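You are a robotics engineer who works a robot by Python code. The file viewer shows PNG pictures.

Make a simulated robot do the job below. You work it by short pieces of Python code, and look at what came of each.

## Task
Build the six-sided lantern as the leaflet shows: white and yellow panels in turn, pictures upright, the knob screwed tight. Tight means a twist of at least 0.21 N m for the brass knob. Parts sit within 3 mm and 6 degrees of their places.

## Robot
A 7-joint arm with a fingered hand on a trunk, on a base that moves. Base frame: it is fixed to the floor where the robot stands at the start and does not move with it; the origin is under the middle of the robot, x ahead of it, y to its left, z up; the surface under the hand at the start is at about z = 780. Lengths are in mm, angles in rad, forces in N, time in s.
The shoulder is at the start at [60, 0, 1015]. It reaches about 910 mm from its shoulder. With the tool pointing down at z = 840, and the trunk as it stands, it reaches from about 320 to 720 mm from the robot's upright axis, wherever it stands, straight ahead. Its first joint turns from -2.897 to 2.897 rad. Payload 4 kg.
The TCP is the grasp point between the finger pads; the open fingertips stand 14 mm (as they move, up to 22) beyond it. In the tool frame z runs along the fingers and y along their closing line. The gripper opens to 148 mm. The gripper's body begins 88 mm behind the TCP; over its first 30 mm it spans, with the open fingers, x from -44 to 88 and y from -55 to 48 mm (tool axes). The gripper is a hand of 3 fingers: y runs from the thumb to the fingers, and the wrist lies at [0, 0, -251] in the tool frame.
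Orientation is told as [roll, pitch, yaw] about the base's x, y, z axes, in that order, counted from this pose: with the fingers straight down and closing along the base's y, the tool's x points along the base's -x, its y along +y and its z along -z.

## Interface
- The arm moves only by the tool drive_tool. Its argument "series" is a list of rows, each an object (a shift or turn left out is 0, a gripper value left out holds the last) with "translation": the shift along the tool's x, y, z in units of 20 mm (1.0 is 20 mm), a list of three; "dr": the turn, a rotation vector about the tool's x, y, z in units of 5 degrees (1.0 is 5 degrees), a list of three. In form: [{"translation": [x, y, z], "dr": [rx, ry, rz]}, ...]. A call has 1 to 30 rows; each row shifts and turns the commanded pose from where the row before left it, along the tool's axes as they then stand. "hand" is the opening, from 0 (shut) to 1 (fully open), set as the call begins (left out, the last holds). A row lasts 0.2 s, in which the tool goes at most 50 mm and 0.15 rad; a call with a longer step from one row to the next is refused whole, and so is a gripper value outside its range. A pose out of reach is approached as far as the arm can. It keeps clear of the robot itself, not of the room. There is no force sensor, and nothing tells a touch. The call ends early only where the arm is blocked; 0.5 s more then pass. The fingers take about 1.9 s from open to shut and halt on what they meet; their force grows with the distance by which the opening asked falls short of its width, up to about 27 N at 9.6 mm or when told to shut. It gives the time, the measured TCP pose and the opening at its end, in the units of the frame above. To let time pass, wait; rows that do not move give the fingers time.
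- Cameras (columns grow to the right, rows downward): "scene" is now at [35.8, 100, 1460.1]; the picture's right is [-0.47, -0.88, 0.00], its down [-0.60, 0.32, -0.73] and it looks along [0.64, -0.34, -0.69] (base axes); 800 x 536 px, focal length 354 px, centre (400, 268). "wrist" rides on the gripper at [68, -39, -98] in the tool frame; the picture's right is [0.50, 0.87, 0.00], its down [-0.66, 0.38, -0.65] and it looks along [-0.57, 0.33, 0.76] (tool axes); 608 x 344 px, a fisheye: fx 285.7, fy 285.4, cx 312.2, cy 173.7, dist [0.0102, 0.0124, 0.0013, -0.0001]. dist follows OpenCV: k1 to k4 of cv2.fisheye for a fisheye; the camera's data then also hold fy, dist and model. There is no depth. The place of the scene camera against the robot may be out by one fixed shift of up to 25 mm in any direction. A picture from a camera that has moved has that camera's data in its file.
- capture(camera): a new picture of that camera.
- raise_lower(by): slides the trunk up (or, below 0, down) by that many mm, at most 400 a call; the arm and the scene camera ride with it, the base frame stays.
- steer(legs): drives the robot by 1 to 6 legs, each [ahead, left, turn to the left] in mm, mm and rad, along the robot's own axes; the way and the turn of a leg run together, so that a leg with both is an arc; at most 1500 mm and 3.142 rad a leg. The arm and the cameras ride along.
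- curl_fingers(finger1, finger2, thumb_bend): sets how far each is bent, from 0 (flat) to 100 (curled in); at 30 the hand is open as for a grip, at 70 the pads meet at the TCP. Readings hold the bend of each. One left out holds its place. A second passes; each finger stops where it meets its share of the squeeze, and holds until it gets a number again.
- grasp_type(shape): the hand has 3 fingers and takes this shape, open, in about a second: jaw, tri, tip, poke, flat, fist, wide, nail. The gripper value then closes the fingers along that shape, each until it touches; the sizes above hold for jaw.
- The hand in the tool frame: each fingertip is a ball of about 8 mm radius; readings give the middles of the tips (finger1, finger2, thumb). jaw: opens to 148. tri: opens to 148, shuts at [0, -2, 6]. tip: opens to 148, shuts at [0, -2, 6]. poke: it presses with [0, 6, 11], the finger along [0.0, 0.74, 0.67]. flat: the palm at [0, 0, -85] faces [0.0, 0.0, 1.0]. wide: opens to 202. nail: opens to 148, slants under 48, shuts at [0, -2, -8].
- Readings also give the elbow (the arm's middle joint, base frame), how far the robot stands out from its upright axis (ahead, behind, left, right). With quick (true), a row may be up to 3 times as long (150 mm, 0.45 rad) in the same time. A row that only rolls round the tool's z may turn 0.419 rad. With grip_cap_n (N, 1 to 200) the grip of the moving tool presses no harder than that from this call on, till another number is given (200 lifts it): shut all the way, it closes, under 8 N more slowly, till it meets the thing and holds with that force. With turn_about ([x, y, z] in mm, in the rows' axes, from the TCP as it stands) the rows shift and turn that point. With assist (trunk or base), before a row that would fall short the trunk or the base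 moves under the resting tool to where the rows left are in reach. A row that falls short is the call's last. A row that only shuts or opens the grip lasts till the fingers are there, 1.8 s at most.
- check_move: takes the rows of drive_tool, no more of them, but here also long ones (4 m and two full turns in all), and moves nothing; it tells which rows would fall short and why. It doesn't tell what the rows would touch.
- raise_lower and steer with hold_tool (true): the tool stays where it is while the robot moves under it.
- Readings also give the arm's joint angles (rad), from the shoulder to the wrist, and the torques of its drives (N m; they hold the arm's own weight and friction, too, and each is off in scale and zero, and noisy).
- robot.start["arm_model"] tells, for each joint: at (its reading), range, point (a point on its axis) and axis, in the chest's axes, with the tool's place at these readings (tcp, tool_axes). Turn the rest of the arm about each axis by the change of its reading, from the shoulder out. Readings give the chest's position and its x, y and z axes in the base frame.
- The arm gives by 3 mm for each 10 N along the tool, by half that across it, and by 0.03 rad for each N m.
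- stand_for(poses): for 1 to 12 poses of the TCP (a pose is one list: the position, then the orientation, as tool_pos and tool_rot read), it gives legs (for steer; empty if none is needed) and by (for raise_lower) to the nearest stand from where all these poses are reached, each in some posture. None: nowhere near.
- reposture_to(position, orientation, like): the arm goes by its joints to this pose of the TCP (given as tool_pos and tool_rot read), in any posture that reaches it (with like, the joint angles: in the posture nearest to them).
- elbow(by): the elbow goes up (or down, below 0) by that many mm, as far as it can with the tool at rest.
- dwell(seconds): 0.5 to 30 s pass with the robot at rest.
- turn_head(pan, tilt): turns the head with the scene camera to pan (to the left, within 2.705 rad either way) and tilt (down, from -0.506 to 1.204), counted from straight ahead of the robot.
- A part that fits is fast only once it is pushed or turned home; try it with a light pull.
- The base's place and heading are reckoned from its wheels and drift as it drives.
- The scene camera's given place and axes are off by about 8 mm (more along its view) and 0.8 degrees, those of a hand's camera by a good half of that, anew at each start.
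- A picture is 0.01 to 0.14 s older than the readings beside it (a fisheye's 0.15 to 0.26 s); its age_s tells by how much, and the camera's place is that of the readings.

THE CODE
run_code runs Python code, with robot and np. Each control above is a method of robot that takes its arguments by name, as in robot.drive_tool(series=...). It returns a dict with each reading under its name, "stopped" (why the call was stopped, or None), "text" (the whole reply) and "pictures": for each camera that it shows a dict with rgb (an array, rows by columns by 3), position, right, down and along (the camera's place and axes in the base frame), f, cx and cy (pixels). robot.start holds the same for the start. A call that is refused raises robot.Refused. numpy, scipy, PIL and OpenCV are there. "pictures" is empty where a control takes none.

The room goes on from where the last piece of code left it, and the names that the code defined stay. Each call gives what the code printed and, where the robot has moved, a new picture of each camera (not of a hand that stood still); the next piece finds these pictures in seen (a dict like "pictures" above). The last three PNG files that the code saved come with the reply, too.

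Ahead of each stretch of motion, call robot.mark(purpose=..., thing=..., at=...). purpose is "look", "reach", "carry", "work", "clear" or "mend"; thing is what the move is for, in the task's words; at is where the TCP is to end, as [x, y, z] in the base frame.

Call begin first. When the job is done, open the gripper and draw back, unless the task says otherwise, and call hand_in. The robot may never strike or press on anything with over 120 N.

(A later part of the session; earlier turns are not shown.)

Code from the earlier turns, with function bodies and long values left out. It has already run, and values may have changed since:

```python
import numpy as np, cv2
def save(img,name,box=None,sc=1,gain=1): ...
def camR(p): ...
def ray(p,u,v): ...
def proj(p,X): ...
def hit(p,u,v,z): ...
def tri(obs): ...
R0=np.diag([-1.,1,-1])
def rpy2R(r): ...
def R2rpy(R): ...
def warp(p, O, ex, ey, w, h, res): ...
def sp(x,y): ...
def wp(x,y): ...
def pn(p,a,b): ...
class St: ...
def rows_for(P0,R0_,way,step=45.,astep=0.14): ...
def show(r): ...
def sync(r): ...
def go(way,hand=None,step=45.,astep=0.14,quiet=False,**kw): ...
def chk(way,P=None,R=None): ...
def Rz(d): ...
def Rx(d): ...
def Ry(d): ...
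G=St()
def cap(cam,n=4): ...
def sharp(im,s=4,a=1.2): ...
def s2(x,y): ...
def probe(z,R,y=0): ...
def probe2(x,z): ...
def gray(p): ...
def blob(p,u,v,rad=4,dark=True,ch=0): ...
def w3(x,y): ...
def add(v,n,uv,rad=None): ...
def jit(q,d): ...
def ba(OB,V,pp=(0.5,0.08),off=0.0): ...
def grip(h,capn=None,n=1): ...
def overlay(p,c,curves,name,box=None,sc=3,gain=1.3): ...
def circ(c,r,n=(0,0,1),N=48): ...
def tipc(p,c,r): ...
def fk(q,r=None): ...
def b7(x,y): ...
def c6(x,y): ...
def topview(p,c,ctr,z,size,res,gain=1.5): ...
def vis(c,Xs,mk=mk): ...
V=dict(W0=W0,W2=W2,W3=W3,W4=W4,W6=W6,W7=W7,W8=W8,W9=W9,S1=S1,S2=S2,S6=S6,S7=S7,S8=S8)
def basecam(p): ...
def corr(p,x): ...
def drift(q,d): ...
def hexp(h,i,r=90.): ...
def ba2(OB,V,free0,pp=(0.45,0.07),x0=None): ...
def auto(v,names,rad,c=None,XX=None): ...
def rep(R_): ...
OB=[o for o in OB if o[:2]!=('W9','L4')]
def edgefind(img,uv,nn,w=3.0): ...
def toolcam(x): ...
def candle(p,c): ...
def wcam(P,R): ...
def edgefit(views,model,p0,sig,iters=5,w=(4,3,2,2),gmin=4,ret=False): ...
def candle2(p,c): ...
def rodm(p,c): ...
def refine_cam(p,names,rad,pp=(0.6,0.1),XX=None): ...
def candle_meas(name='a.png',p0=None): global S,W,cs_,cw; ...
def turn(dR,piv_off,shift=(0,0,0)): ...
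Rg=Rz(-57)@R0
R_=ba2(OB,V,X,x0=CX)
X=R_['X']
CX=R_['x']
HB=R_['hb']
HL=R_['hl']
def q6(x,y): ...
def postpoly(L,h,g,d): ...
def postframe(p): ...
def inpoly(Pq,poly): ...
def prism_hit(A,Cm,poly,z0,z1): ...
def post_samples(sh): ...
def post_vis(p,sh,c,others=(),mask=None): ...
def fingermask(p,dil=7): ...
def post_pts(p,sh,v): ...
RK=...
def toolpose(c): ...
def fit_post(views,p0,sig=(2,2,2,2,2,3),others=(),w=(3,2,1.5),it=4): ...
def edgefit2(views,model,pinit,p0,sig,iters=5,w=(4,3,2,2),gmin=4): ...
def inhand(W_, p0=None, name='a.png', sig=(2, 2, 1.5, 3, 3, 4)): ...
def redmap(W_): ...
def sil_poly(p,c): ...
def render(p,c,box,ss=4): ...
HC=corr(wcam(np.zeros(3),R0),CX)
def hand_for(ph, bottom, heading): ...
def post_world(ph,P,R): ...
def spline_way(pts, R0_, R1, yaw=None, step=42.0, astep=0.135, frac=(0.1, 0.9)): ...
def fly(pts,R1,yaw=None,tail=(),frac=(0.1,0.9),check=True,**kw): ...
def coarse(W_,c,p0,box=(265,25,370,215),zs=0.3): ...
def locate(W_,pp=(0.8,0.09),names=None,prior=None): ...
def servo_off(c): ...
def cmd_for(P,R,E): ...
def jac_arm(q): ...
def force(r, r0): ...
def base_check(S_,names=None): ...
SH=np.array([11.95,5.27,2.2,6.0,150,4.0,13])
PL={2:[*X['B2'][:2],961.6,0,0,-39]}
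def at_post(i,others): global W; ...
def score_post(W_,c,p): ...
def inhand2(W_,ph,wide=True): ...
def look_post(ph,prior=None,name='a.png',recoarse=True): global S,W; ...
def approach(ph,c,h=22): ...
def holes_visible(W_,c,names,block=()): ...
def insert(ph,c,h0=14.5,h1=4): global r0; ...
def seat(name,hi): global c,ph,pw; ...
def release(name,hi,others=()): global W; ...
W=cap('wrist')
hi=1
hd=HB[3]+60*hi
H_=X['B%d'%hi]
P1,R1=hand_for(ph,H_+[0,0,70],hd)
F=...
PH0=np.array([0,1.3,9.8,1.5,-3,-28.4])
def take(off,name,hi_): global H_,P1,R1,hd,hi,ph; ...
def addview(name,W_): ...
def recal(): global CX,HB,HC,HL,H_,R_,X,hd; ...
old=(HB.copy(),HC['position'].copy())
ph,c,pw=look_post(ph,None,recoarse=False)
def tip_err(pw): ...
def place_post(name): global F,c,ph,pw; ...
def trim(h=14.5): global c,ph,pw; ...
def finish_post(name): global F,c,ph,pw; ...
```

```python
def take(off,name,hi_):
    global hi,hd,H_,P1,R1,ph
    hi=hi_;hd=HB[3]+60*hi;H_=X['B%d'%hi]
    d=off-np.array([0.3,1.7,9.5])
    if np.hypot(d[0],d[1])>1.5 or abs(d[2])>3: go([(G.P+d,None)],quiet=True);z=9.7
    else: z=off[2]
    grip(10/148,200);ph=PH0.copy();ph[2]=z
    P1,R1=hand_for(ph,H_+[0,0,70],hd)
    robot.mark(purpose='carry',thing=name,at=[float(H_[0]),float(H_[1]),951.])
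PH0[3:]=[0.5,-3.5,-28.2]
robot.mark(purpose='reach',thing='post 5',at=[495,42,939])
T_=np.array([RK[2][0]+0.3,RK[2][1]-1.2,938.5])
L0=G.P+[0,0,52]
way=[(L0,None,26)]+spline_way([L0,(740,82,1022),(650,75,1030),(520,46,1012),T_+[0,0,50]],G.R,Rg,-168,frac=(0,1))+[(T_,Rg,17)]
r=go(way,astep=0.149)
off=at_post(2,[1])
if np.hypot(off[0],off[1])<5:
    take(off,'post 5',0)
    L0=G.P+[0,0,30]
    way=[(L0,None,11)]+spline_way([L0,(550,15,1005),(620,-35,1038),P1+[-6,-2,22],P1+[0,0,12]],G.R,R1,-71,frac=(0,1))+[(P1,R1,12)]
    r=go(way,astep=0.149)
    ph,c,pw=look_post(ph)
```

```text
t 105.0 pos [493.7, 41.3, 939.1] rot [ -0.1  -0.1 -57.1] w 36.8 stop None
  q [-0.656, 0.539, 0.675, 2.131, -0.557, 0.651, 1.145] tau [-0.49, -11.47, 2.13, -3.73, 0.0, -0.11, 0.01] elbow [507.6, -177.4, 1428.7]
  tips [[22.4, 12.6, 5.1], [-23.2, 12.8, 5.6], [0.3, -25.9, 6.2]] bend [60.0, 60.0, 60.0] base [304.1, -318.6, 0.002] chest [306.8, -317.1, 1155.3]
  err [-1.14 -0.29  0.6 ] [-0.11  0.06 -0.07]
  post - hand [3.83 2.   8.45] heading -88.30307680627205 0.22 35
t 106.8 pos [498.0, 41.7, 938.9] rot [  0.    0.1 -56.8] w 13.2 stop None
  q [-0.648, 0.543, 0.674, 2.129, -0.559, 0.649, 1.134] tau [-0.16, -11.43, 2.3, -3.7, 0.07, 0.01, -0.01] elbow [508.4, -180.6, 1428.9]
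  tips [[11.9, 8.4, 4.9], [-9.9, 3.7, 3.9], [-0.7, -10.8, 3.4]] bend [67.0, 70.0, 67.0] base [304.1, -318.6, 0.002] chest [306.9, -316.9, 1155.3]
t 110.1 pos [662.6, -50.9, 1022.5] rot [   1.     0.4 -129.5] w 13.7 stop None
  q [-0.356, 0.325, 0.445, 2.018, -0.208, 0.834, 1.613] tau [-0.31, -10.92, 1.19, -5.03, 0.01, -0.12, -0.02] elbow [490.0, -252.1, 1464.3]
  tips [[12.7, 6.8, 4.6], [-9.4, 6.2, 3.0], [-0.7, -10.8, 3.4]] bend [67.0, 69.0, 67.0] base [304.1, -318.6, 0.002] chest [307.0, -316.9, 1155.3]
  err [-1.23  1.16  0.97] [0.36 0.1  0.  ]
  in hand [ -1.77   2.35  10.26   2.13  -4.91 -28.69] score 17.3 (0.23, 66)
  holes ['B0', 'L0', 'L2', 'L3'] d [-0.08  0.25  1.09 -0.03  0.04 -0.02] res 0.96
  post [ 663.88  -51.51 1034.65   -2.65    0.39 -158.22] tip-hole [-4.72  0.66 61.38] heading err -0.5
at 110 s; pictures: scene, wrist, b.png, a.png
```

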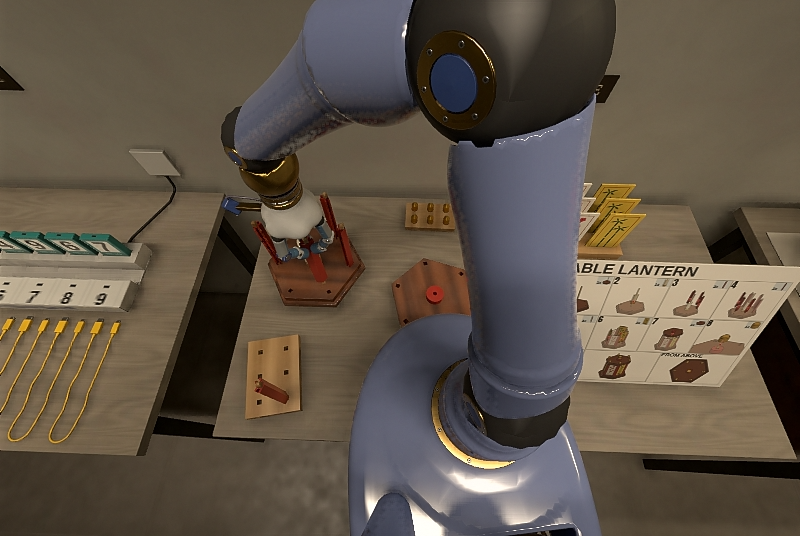

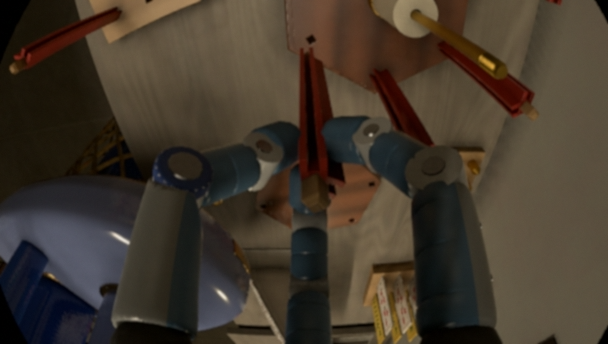

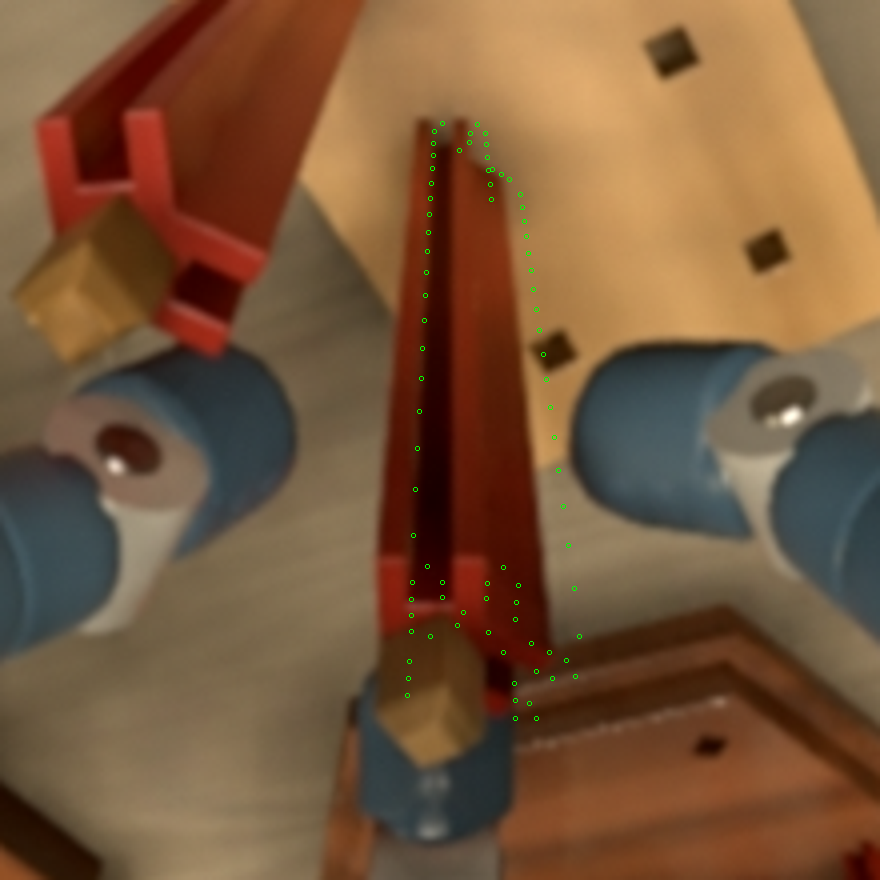

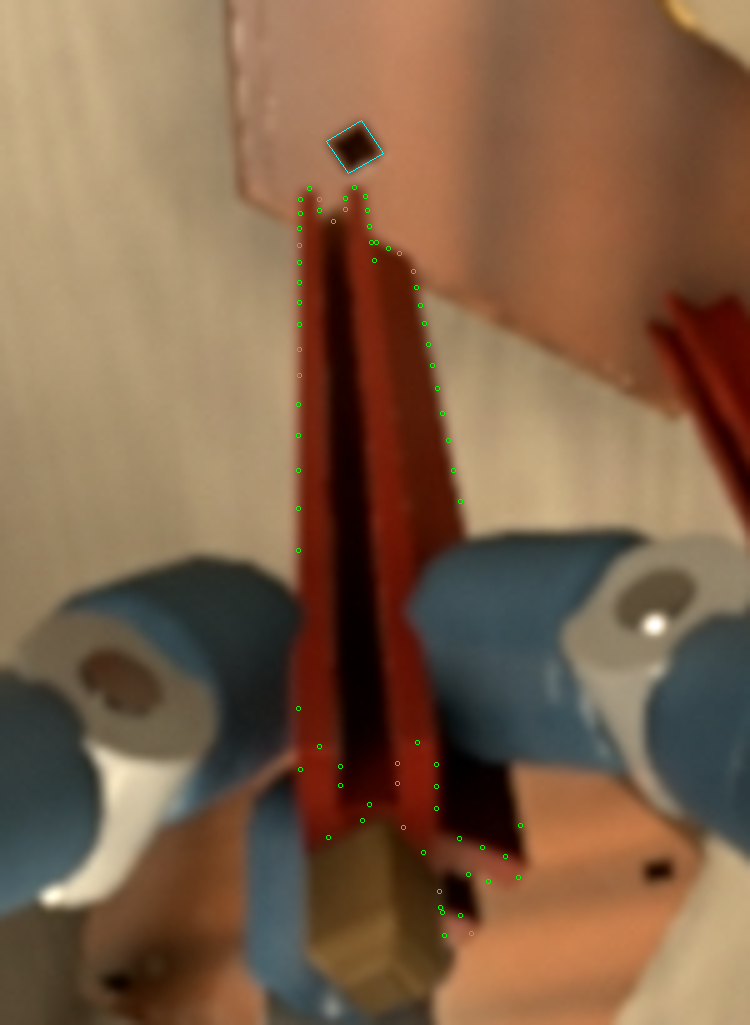

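```python
W['holes']=[h for h in W['holes'] if h[0] in('B0','L3','L0')];addview('Wd',W)
ph,c,pw=approach(ph,c,17.5)
ok=finish_post('post 5')
```

```text
t 111.8 pos [664.8, -52.9, 964.7] rot [   1.9    0.7 -129.1] w 13.9 stop None
  q [-0.391, 0.438, 0.412, 2.072, -0.328, 0.672, 1.709] tau [-0.26, -11.83, 1.09, -4.35, -0.02, -0.13, 0.03] elbow [517.9, -238.4, 1445.7]
  tips [[13.3, 7.3, 4.0], [-9.9, 7.1, 5.4], [0.0, -11.4, 5.0]] bend [67.0, 69.0, 67.0] base [304.1, -318.6, 0.002] chest [305.8, -318.1, 1153.9]
  err [-1.07 -0.56 -0.9 ] [ 0.18  0.27 -0.04]
  in hand [ -1.32   2.26  10.52  -1.75  -3.07 -28.94] score 14.1 (0.27, 66)
  holes ['L2', 'L3', 'L5'] d [ 0.27  1.26  0.62  0.02 -0.    0.  ] res 0.12
  post [ 666.83  -52.47  976.48    3.9     1.67 -157.96] tip-hole [5.31 1.09 3.21] heading err -0.2
  in hand [ -1.31   2.21  10.51  -1.09  -3.98 -28.97] score 14.9 (0.28, 68)
  holes ['L0', 'L2', 'L3'] d [ 0.05  1.27  0.7   0.02 -0.02 -0.03] res 0.43
  post [ 665.51  -50.53  978.4    -0.48    0.12 -157.93] tip-hole [-0.74  1.35  5.13] heading err -0.2
t 113.7 pos [665.4, -53.7, 953.4] rot [   1.3   -0.6 -128.5] w 12.9 stop None
  q [-0.398, 0.48, 0.405, 2.056, -0.335, 0.675, 1.702] tau [-0.43, -12.33, 1.2, -4.17, 0.02, -0.09, -0.01] elbow [529.6, -231.9, 1439.2]
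  tips [[13.6, 8.2, 4.6], [-9.8, 6.8, 4.7], [0.0, -11.4, 5.0]] bend [67.0, 68.0, 67.0] base [304.1, -318.6, 0.002] chest [306.0, -317.9, 1153.9]
  err [ 0.64 -0.71  0.59] [0.24 0.21 0.18]
  F [ 1.81  1.64 -3.89]
  in hand [ -1.38   2.04  10.58  -1.71  -3.04 -29.46] score 13.9 (0.24, 65)
  holes ['L0', 'L2', 'L3', 'L5'] d [-0.86  1.36  1.47  0.    0.06 -0.04] res 1.43
  post [ 665.77  -52.19  964.95    0.33   -0.16 -157.99] tip-hole [ 0.39 -0.61 -8.32] heading err -0.3
  seat F [-1.61 -1.4   6.77] z err 1.2319062918368218
  in hand [ -0.45   2.38  10.25  -2.25  -2.79 -28.63] score 13.1 (0.25, 55)
  holes ['L0', 'L2', 'L3', 'L5'] d [ 0.29  0.96  0.86  0.02 -0.01 -0.02] res 1.18
  post [ 664.73  -53.1   958.95    1.24    0.5  -157.06] tip-hole [  0.33  -0.8  -14.32] heading err 0.7
t 115.9 pos [663.7, -53.1, 945.5] rot [   1.3   -0.6 -128.5] w 35.6 stop None
  q [-0.407, 0.494, 0.394, 2.061, -0.344, 0.656, 1.71] tau [-0.15, -12.08, 1.38, -4.37, 0.05, -0.02, -0.01] elbow [534.5, -231.7, 1435.6]
  tips [[22.4, 13.3, 6.1], [-21.4, 12.5, 6.3], [-0.1, -26.5, 5.8]] bend [60.0, 61.0, 61.0] base [304.1, -318.6, 0.002] chest [305.9, -318.0, 1153.9]
  holes ['L0', 'L2', 'L3', 'L5'] d [ 0.09  0.18  0.12 -0.   -0.01 -0.02] res 0.91
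  stands [ 666.15  -51.83  962.65   -0.07   -0.32 -158.53] vs hole [665.74 -51.75 811.27] -157.73934677636916 0.17 72
at 116 s; pictures: scene, wrist, a.png, b.png, c.png
```

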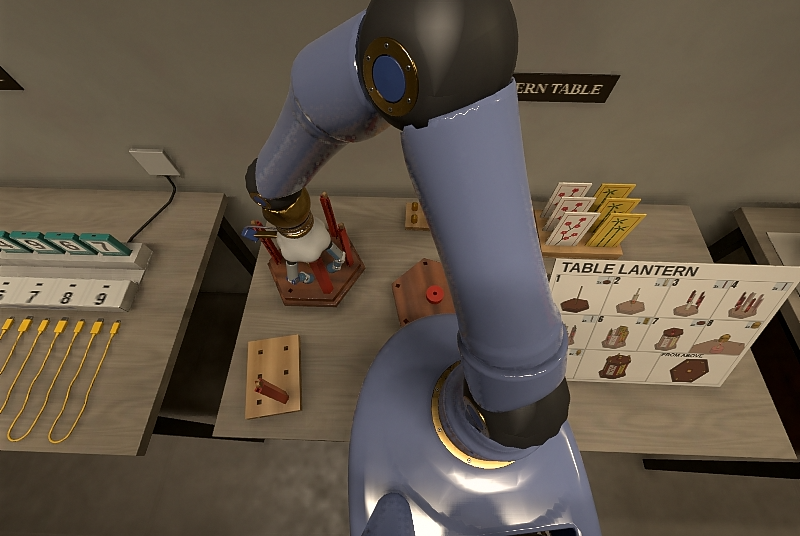

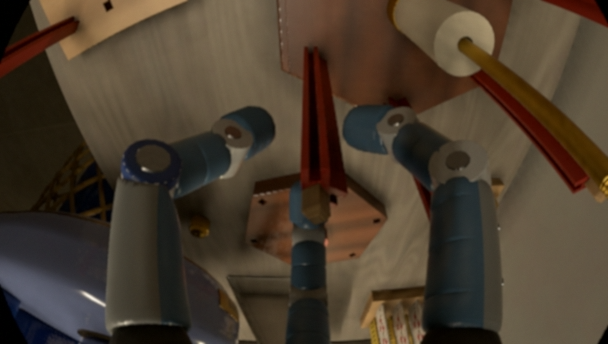

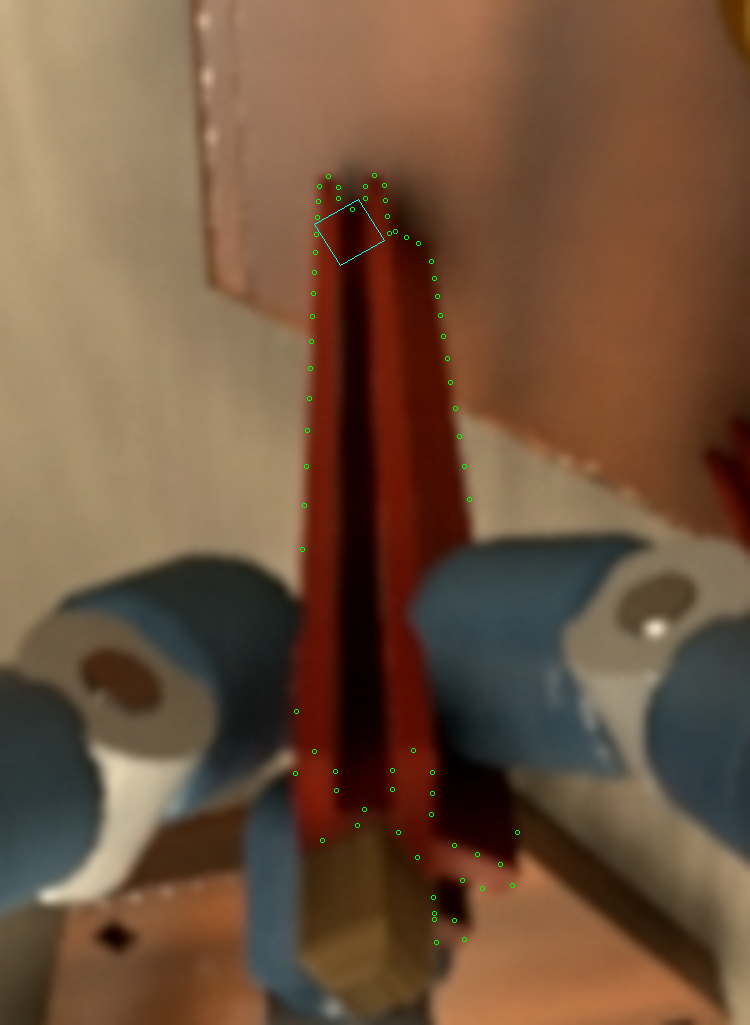

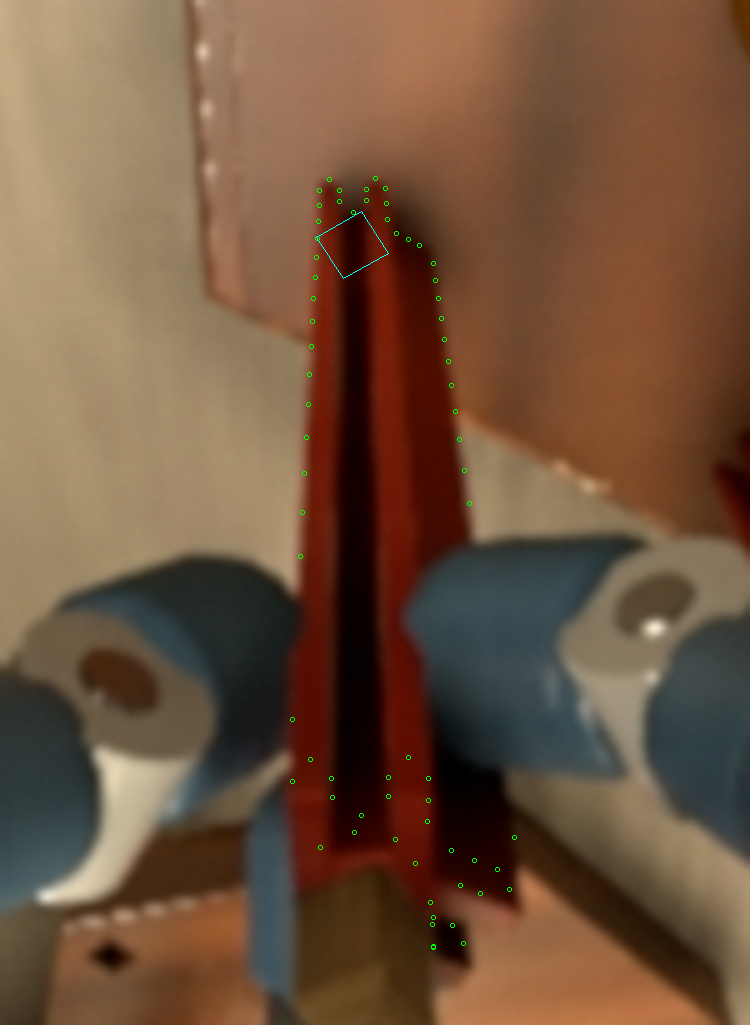

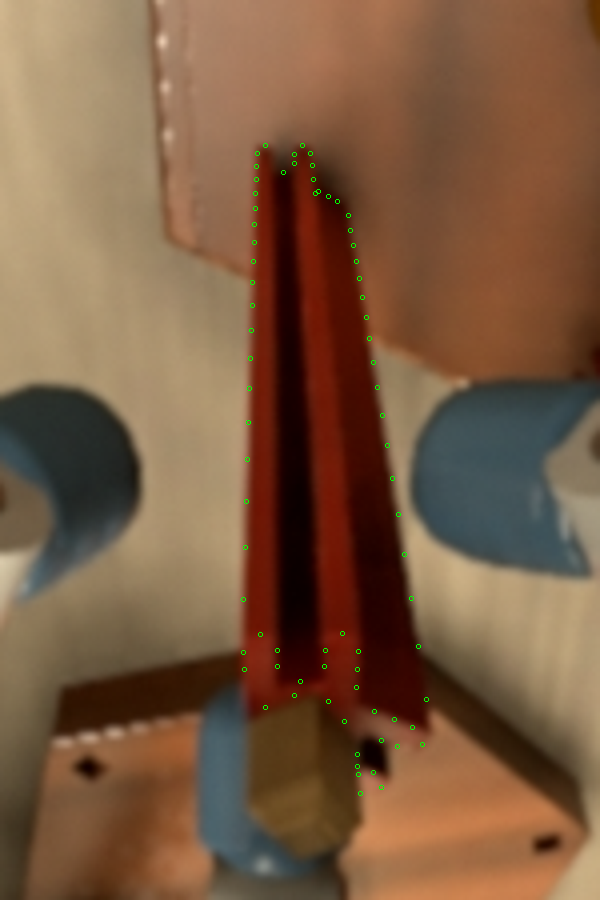

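```python
S_=cap('scene');cs_=locate(S_,pp=(1,0.1));p,sd,e,n=fit_post([(S_,cs_)],RK[1],(2,2,.5,.5,.5,2));print(p,RK[1],e,n)
def at_post(i,others):
    global W
    W=cap('wrist');W['stand']=2
    c=corr(W,CX);best=None
    for dx,dy in ((0,0),(1.3,2),(-1.3,-2),(2,-1.3),(-2,1.3)):
        q=np.array(RK[i],float);q[:2]+=[dx,dy]
        p,sd,e,n=fit_post([(W,c)],q,(2,2,0.7,.3,.3,1),[RK[j] for j in others],it=3);sc=score_post(W,c,p)
        if best is None or sc>best[0]: best=(sc,p,e,n)
    sc,p,e,n=best;P_,R_t=toolpose(c);off=p[:3]-P_;print('  post - hand',off,'heading',p[5],e,n)
    overlay(W,c,[[a] for a in post_pts(p,SH,post_vis(p,SH,c,mask=fingermask(W)))[0]],'b.png',(200,20,420,240),4,1.6);return off
T_=np.array([RK[1][0]+0.3,RK[1][1]-1.4,938.5])
P1,R1=hand_for(PH0,X['B5']+[0,0,70],HB[3]+300)
L0=G.P+[0,0,52]
way=[(L0,None,26)]+spline_way([L0,(630,-40,1016),(540,0,1016),(462,32,1005),T_+[0,0,48]],G.R,Rg,71,frac=(0,1))+[(T_,Rg,17)]
L1=T_+[0,0,30]
way2=[(L1,None,11)]+spline_way([L1,(520,42,1005),(620,42,1038),P1+[-8,0,22],P1+[0,0,12]],Rg,R1,-131,frac=(0,1))+[(P1,R1,12)]
t=chk(way[::3]+[way[-1]]+way2[::2]+[way2[-1],(P1-[0,0,72],Rz(-4)@R1)]);print(t)
if t.startswith('every'):
    robot.mark(purpose='reach',thing='post 6',at=[443,39,939])
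    r=go(way,astep=0.149);off=at_post(1,[])
```

```text
holes ['B5', 'L3', 'L4', 'L5'] d [-0.03  0.01  0.07  0.01  0.01 -0.01] res 0.11
[442.66  39.77 948.77  -0.14  -0.36 -86.26] [np.float64(442.72241610314325), np.float64(40.05763798187561), np.float64(948.7668475360218), 0, 0, np.float64(-86.88737640235344)] 0.13 93
every row is in reach
fingertips at the last pose, as now bent (base frame): [[695.0, 21.0, 945.0], [652.0, 31.0, 945.0], [682.0, 64.0, 944.0]]
t 119.4 pos [442.0, 37.7, 939.4] rot [ -0.1  -0.1 -56.8] w 35.6 stop None
  q [-0.761, 0.506, 0.693, 2.194, -0.555, 0.623, 1.281] tau [-0.56, -10.77, 1.94, -3.69, 0.0, -0.11, 0.02] elbow [483.2, -170.8, 1436.2]
  tips [[22.2, 12.9, 5.6], [-21.4, 12.5, 6.3], [-0.1, -26.5, 5.8]] bend [60.0, 60.0, 60.0] base [304.1, -318.6, 0.002] chest [305.8, -318.1, 1154.2]
  err [-1.02 -0.96  0.9 ] [-0.11  0.06  0.22]
  post - hand [0.28 0.43 7.55] heading -87.57932317892072 0.22 82
at 119 s; pictures: scene, wrist, b.png
```

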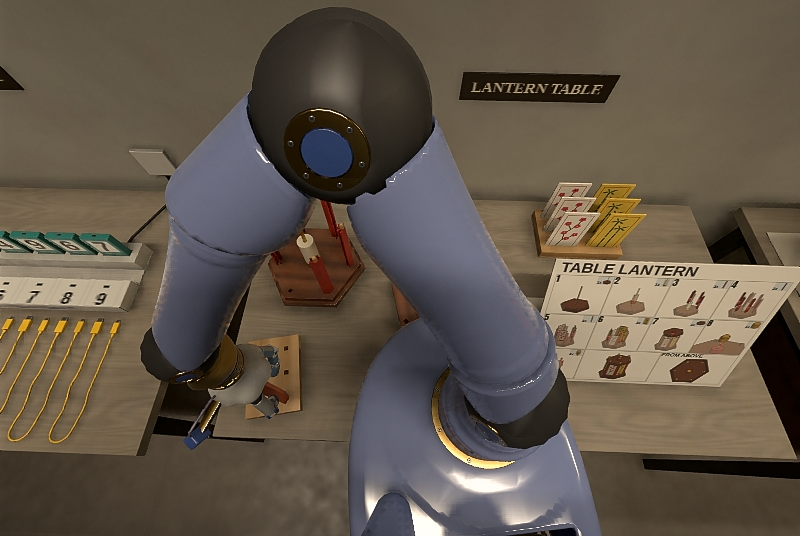

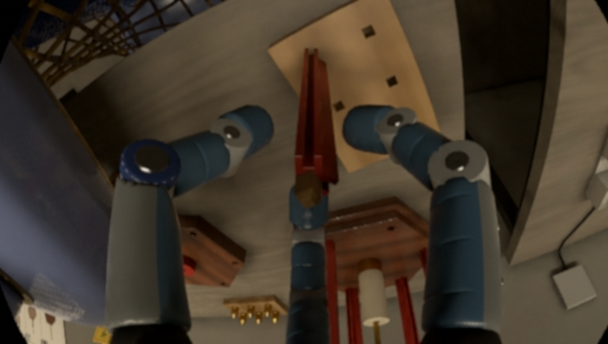

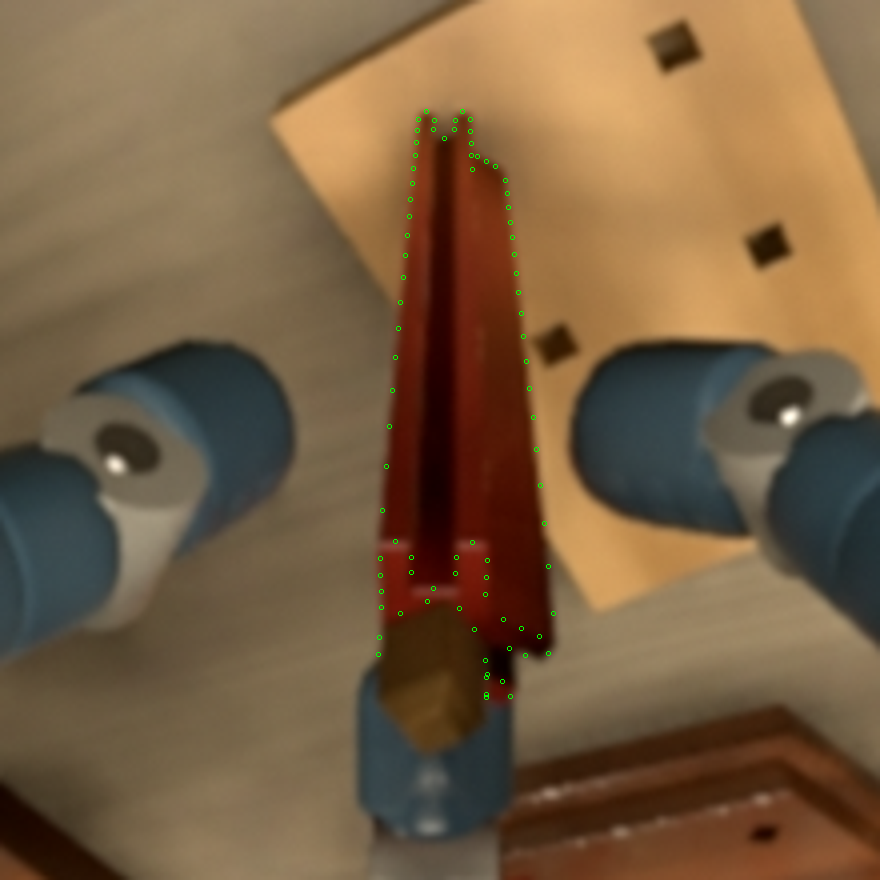

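```python
PH0=np.array([-1.1,2.1,9.8,-0.8,-3.2,-28.5])
off[2]=8.5
take(off,'post 6',5)
L1=G.P+[0,0,30]
way2=[(L1,None,11)]+spline_way([L1,(520,42,1005),(620,42,1038),P1+[-8,0,22],P1+[0,0,12]],G.R,R1,-131,frac=(0,1))+[(P1,R1,12)]
r=go(way2,astep=0.149)
ph,c,pw=look_post(ph)
addview('We',W)
if np.hypot(*tip_err(pw)[:2])<15:
    z=ph[2];pm=0.3*ph+0.7*PH0;pm[2]=z
    ph,c,pw=approach(pm,c,17.5)
```

```text
t 120.7 pos [442.1, 37.8, 939.6] rot [  0.    0.  -56.8] w 16.3 stop None
  q [-0.761, 0.504, 0.693, 2.194, -0.555, 0.621, 1.281] tau [0.08, -10.93, 2.21, -3.42, 0.09, 0.03, -0.04] elbow [485.6, -174.3, 1437.2]
  tips [[11.1, 7.7, 4.1], [-9.6, 1.5, 2.7], [-0.4, -10.6, 2.6]] bend [68.0, 70.0, 66.0] base [304.1, -318.6, 0.002] chest [305.8, -317.9, 1154.2]
t 125.6 pos [674.4, 39.6, 1023.1] rot [  1.   -0.3 170.8] w 16.4 stop None
  q [-0.696, 0.508, 0.213, 1.693, -0.127, 0.974, 2.691] tau [-0.12, -14.25, 0.69, -5.39, 0.0, -0.11, -0.05] elbow [511.8, -185.9, 1432.1]
  tips [[12.1, 7.5, 3.7], [-7.7, 7.0, 3.4], [0.4, -11.1, 2.4]] bend [68.0, 70.0, 67.0] base [304.1, -318.6, 0.002] chest [305.9, -318.0, 1154.4]
  err [-2.63  0.09  0.37] [0.19 0.01 0.04]
  in hand [ -1.3    3.63   8.21   2.65  -6.86 -28.  ] score 20.2 (0.23, 63)
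  holes ['B5', 'L1', 'L2', 'L4'] d [ 0.49  0.7   0.75 -0.01 -0.03 -0.07] res 0.19
  post [ 674.5    36.56 1032.58   -2.92    4.67  142.78] tip-hole [-6.51  4.17 59.31] heading err 0.5
t 127.3 pos [678.8, 39.1, 968.9] rot [  1.5   0.1 170.9] w 16.4 stop None
  q [-0.698, 0.604, 0.209, 1.724, -0.178, 0.855, 2.724] tau [-0.18, -15.06, 0.82, -4.97, 0.08, -0.11, -0.01] elbow [531.1, -169.7, 1411.7]
  tips [[12.1, 7.5, 3.7], [-7.7, 7.0, 3.4], [0.4, -11.1, 2.4]] bend [68.0, 70.0, 67.0] base [304.1, -318.6, 0.002] chest [306.9, -317.4, 1154.5]
  err [-1.61 -0.1  -0.01] [0.28 0.   0.24]
  in hand [ -0.85   3.71   7.84   1.34  -6.17 -28.26] score 18.4 (0.27, 62)
  holes ['L1', 'L4'] d [ 0.17  0.13  0.59 -0.   -0.02 -0.05] res 0.14
  post [678.68  35.4  977.86  -0.75   2.23 142.58] tip-hole [0.01 0.38 4.59] heading err 0.3
at 127 s; pictures: scene, wrist, a.png
```

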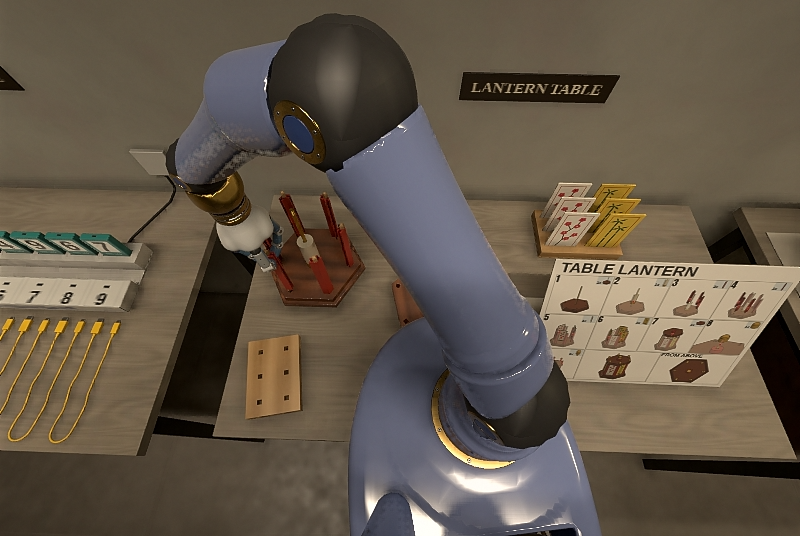

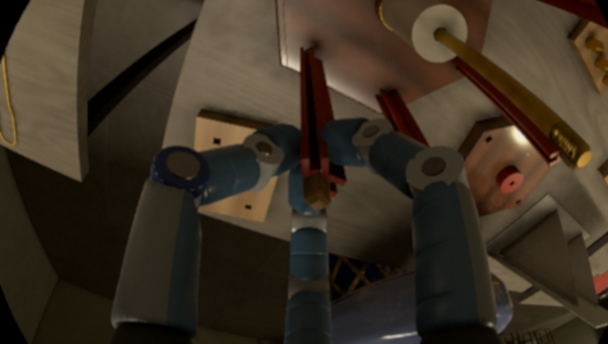

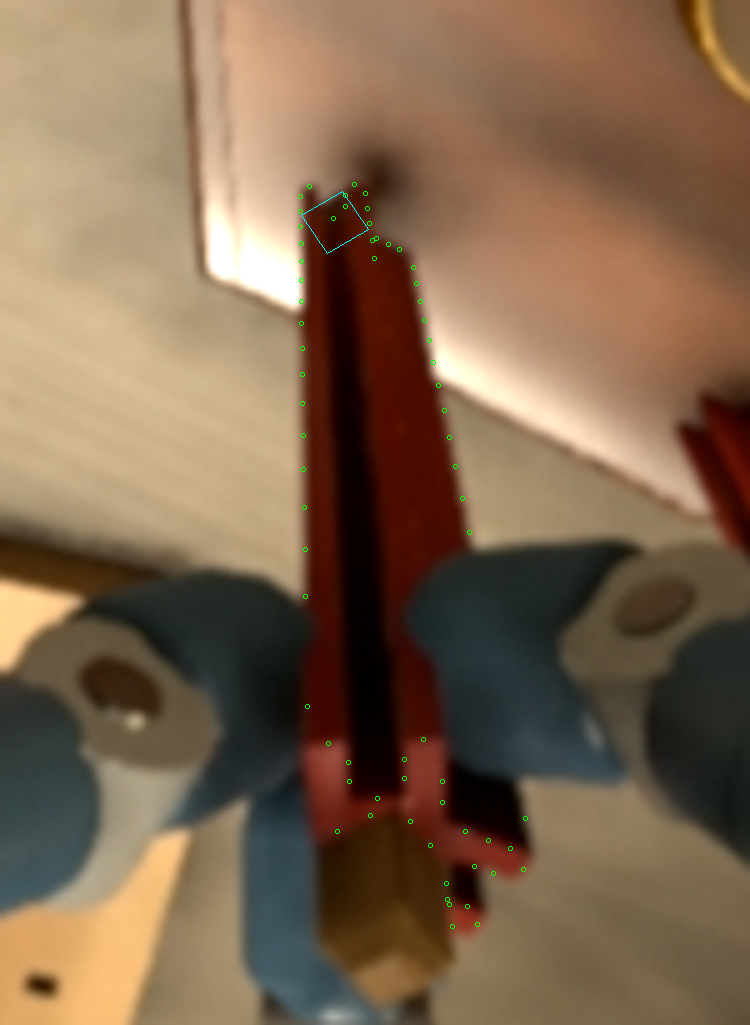

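```python
ok=finish_post('post 6')
```

```text
t 128.6 pos [679.5, 41.7, 957.7] rot [  2.6   0.5 170.3] w 16.4 stop None
  q [-0.724, 0.634, 0.192, 1.716, -0.194, 0.843, 2.758] tau [-0.18, -15.25, 0.72, -4.95, 0.01, -0.04, -0.01] elbow [529.0, -158.6, 1404.9]
  tips [[12.1, 7.5, 3.7], [-7.7, 7.0, 3.4], [0.4, -11.1, 2.4]] bend [68.0, 70.0, 67.0] base [304.1, -318.6, 0.002] chest [306.9, -317.3, 1154.5]
  err [-0.15  0.59  1.43] [-0.    0.07  0.03]
  F [ 0.14  0.34 -0.53]
  in hand [ -1.05   3.53   7.95   1.97  -5.42 -27.93] score 17.1 (0.3, 66)
  holes ['L1', 'L4'] d [ 0.18  0.06 -0.16  0.11 -0.05 -0.01] res 0.34
  post [678.76  38.19 965.56  -0.71  -0.99 142.38] tip-hole [ 0.14 -0.31 -7.71] heading err 0.1
  seat F [-0.09 -0.55  7.36] z err 3.695206660236977
  in hand [ -0.66   3.78   8.09   1.57  -5.04 -28.37] score 17.1 (0.29, 65)
  holes ['L1', 'L4'] d [ 0.   -0.41  0.04  0.08 -0.04  0.02] res 0.19
  post [677.74  37.85 960.77   0.01  -1.31 141.97] tip-hole [ -0.11  -0.99 -12.5 ] heading err -0.3
t 131.2 pos [679.1, 41.4, 950.3] rot [  2.5   0.5 170.3] w 37.5 stop None
  q [-0.73, 0.648, 0.187, 1.717, -0.197, 0.827, 2.759] tau [-0.24, -14.92, 0.77, -4.97, 0.02, -0.01, -0.02] elbow [532.8, -157.3, 1402.3]
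  tips [[22.9, 13.6, 6.0], [-22.2, 12.0, 5.6], [0.1, -26.0, 5.8]] bend [60.0, 60.0, 60.0] base [304.1, -318.6, 0.002] chest [306.9, -317.3, 1154.5]
  holes ['L1', 'L4'] d [ 0.23 -0.19 -0.33  0.06 -0.04  0.02] res 0.21
  stands [677.86  36.29 961.82   0.21   0.5  141.77] vs hole [677.86  37.43 811.27] 142.26065322363084 0.23 73
at 131 s; pictures: scene, wrist, a.png, b.png, c.png
```

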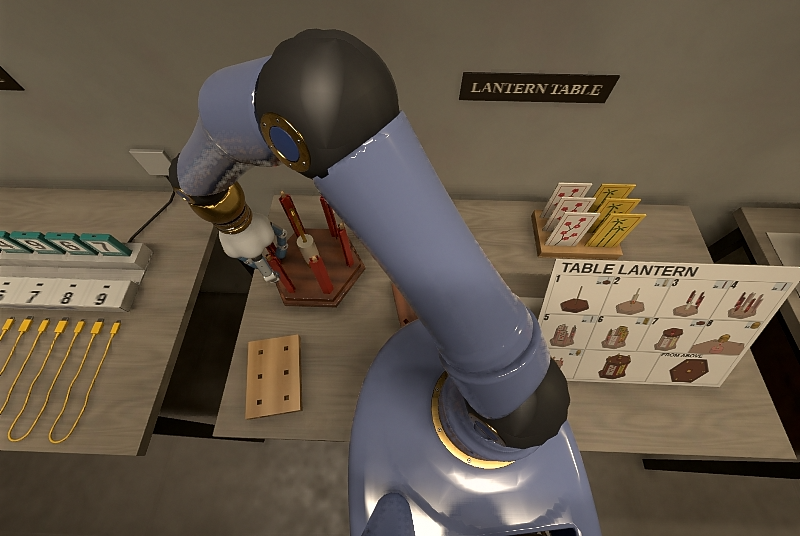

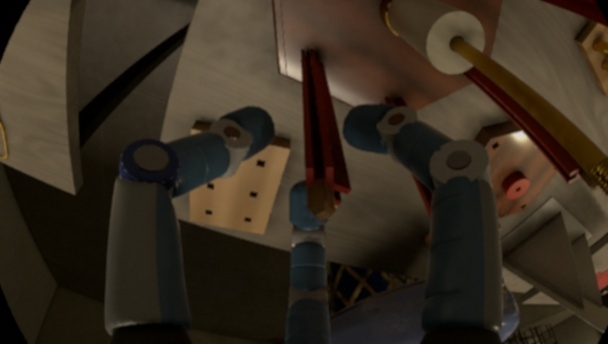

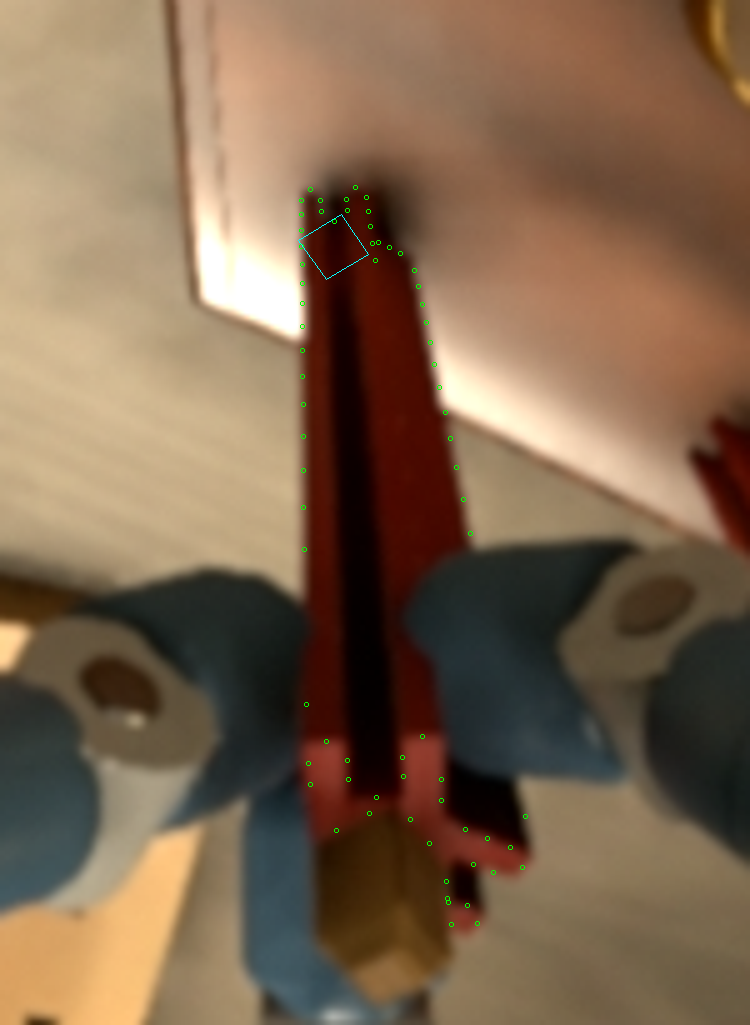

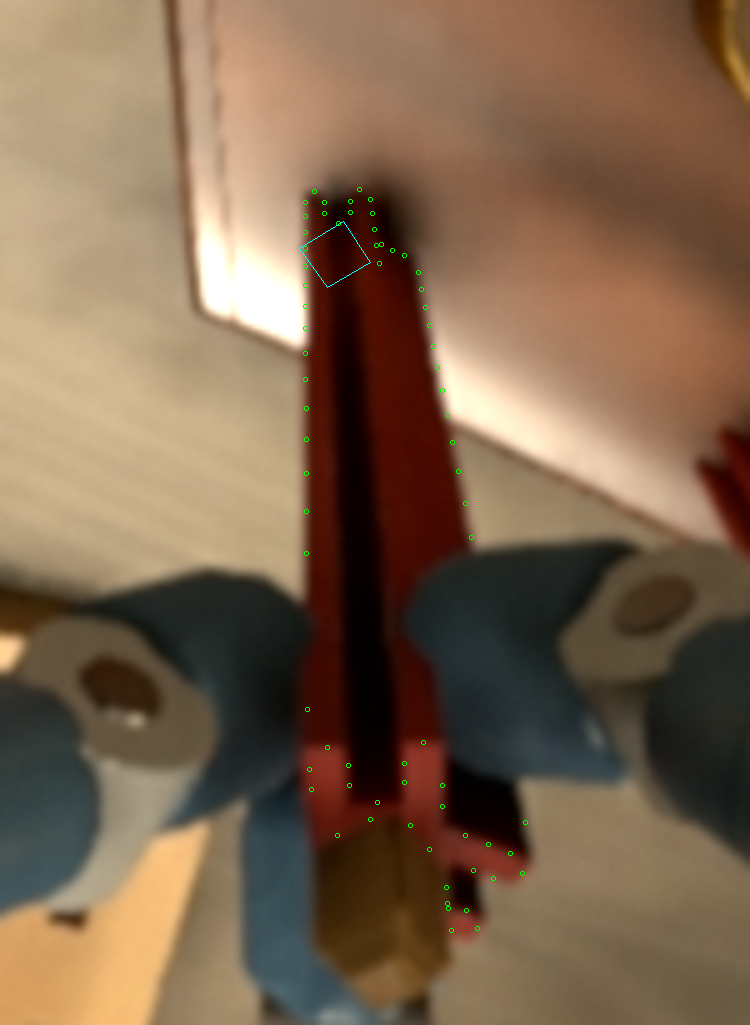

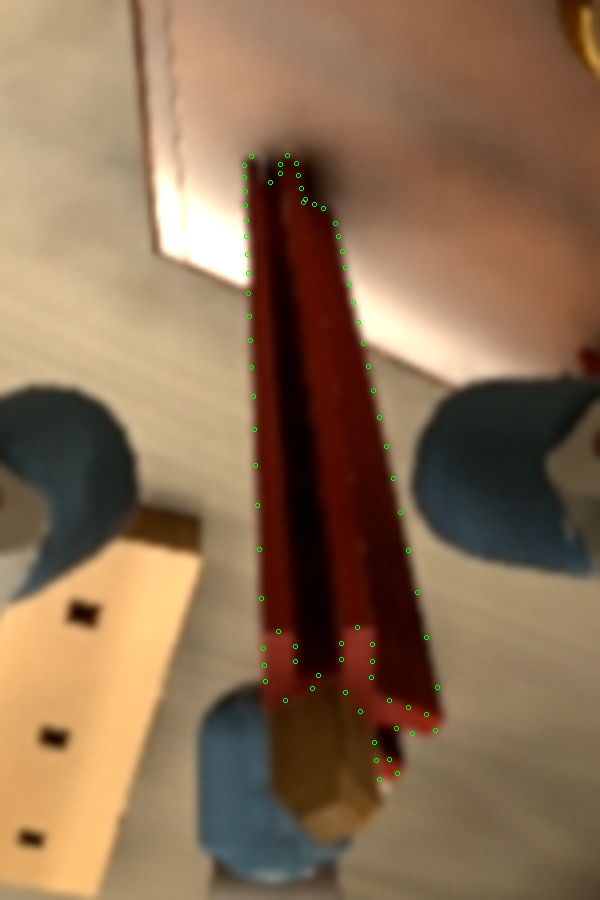

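```python
Rpn=Rz(-98)@R0
robot.mark(purpose='reach',thing='white panel 1',at=[741,-634,925])
L0=G.P+[0,0,52]
way=[(L0,None,26)]+spline_way([L0,(676,20,1045),(680,-100,1058),(715,-400,1040),(732,-545,1020)],G.R,Rpn,92,frac=(0,0.9))
print(chk(way[::2]+[way[-1],((741,-634,1000),Rpn),((741,-634,925),Rpn),((812,-745,925),Rpn),((812,-745,1000),Rpn)]))
r=go(way,astep=0.149)
Wp1=cap('wrist');Wp1['stand']=2;Sp1=cap('scene');Sp1['stand']=2
save(Wp1['rgb'],'a.png',(150,0,470,220),5,1.4)
save(Sp1['rgb'],'b.png',(245,175,385,320),8,1.4)
```

```text
every row is in reach
fingertips at the last pose, as now bent (base frame): [[827.0, -724.0, 994.0], [820.0, -770.0, 993.0], [785.0, -742.0, 994.0]]
t 135.1 pos [729.8, -546.2, 1020.1] rot [ -0.2   0.2 -98.1] w 38.3 stop None
  q [0.524, 0.389, -0.051, 1.89, 0.028, 0.867, -0.443] tau [-0.34, -12.17, -0.62, -5.24, -0.01, -0.02, -0.01] elbow [504.3, -399.5, 1452.1]
  tips [[22.9, 13.6, 6.0], [-22.2, 12.0, 5.6], [-0.2, -26.7, 5.4]] bend [60.0, 60.0, 59.0] base [304.1, -318.6, 0.002] chest [306.8, -317.2, 1154.2]
  err [-2.2 -1.2  0.1] [ 0.26  0.19 -0.15]
at 135 s; pictures: scene, wrist, a.png, b.png
```

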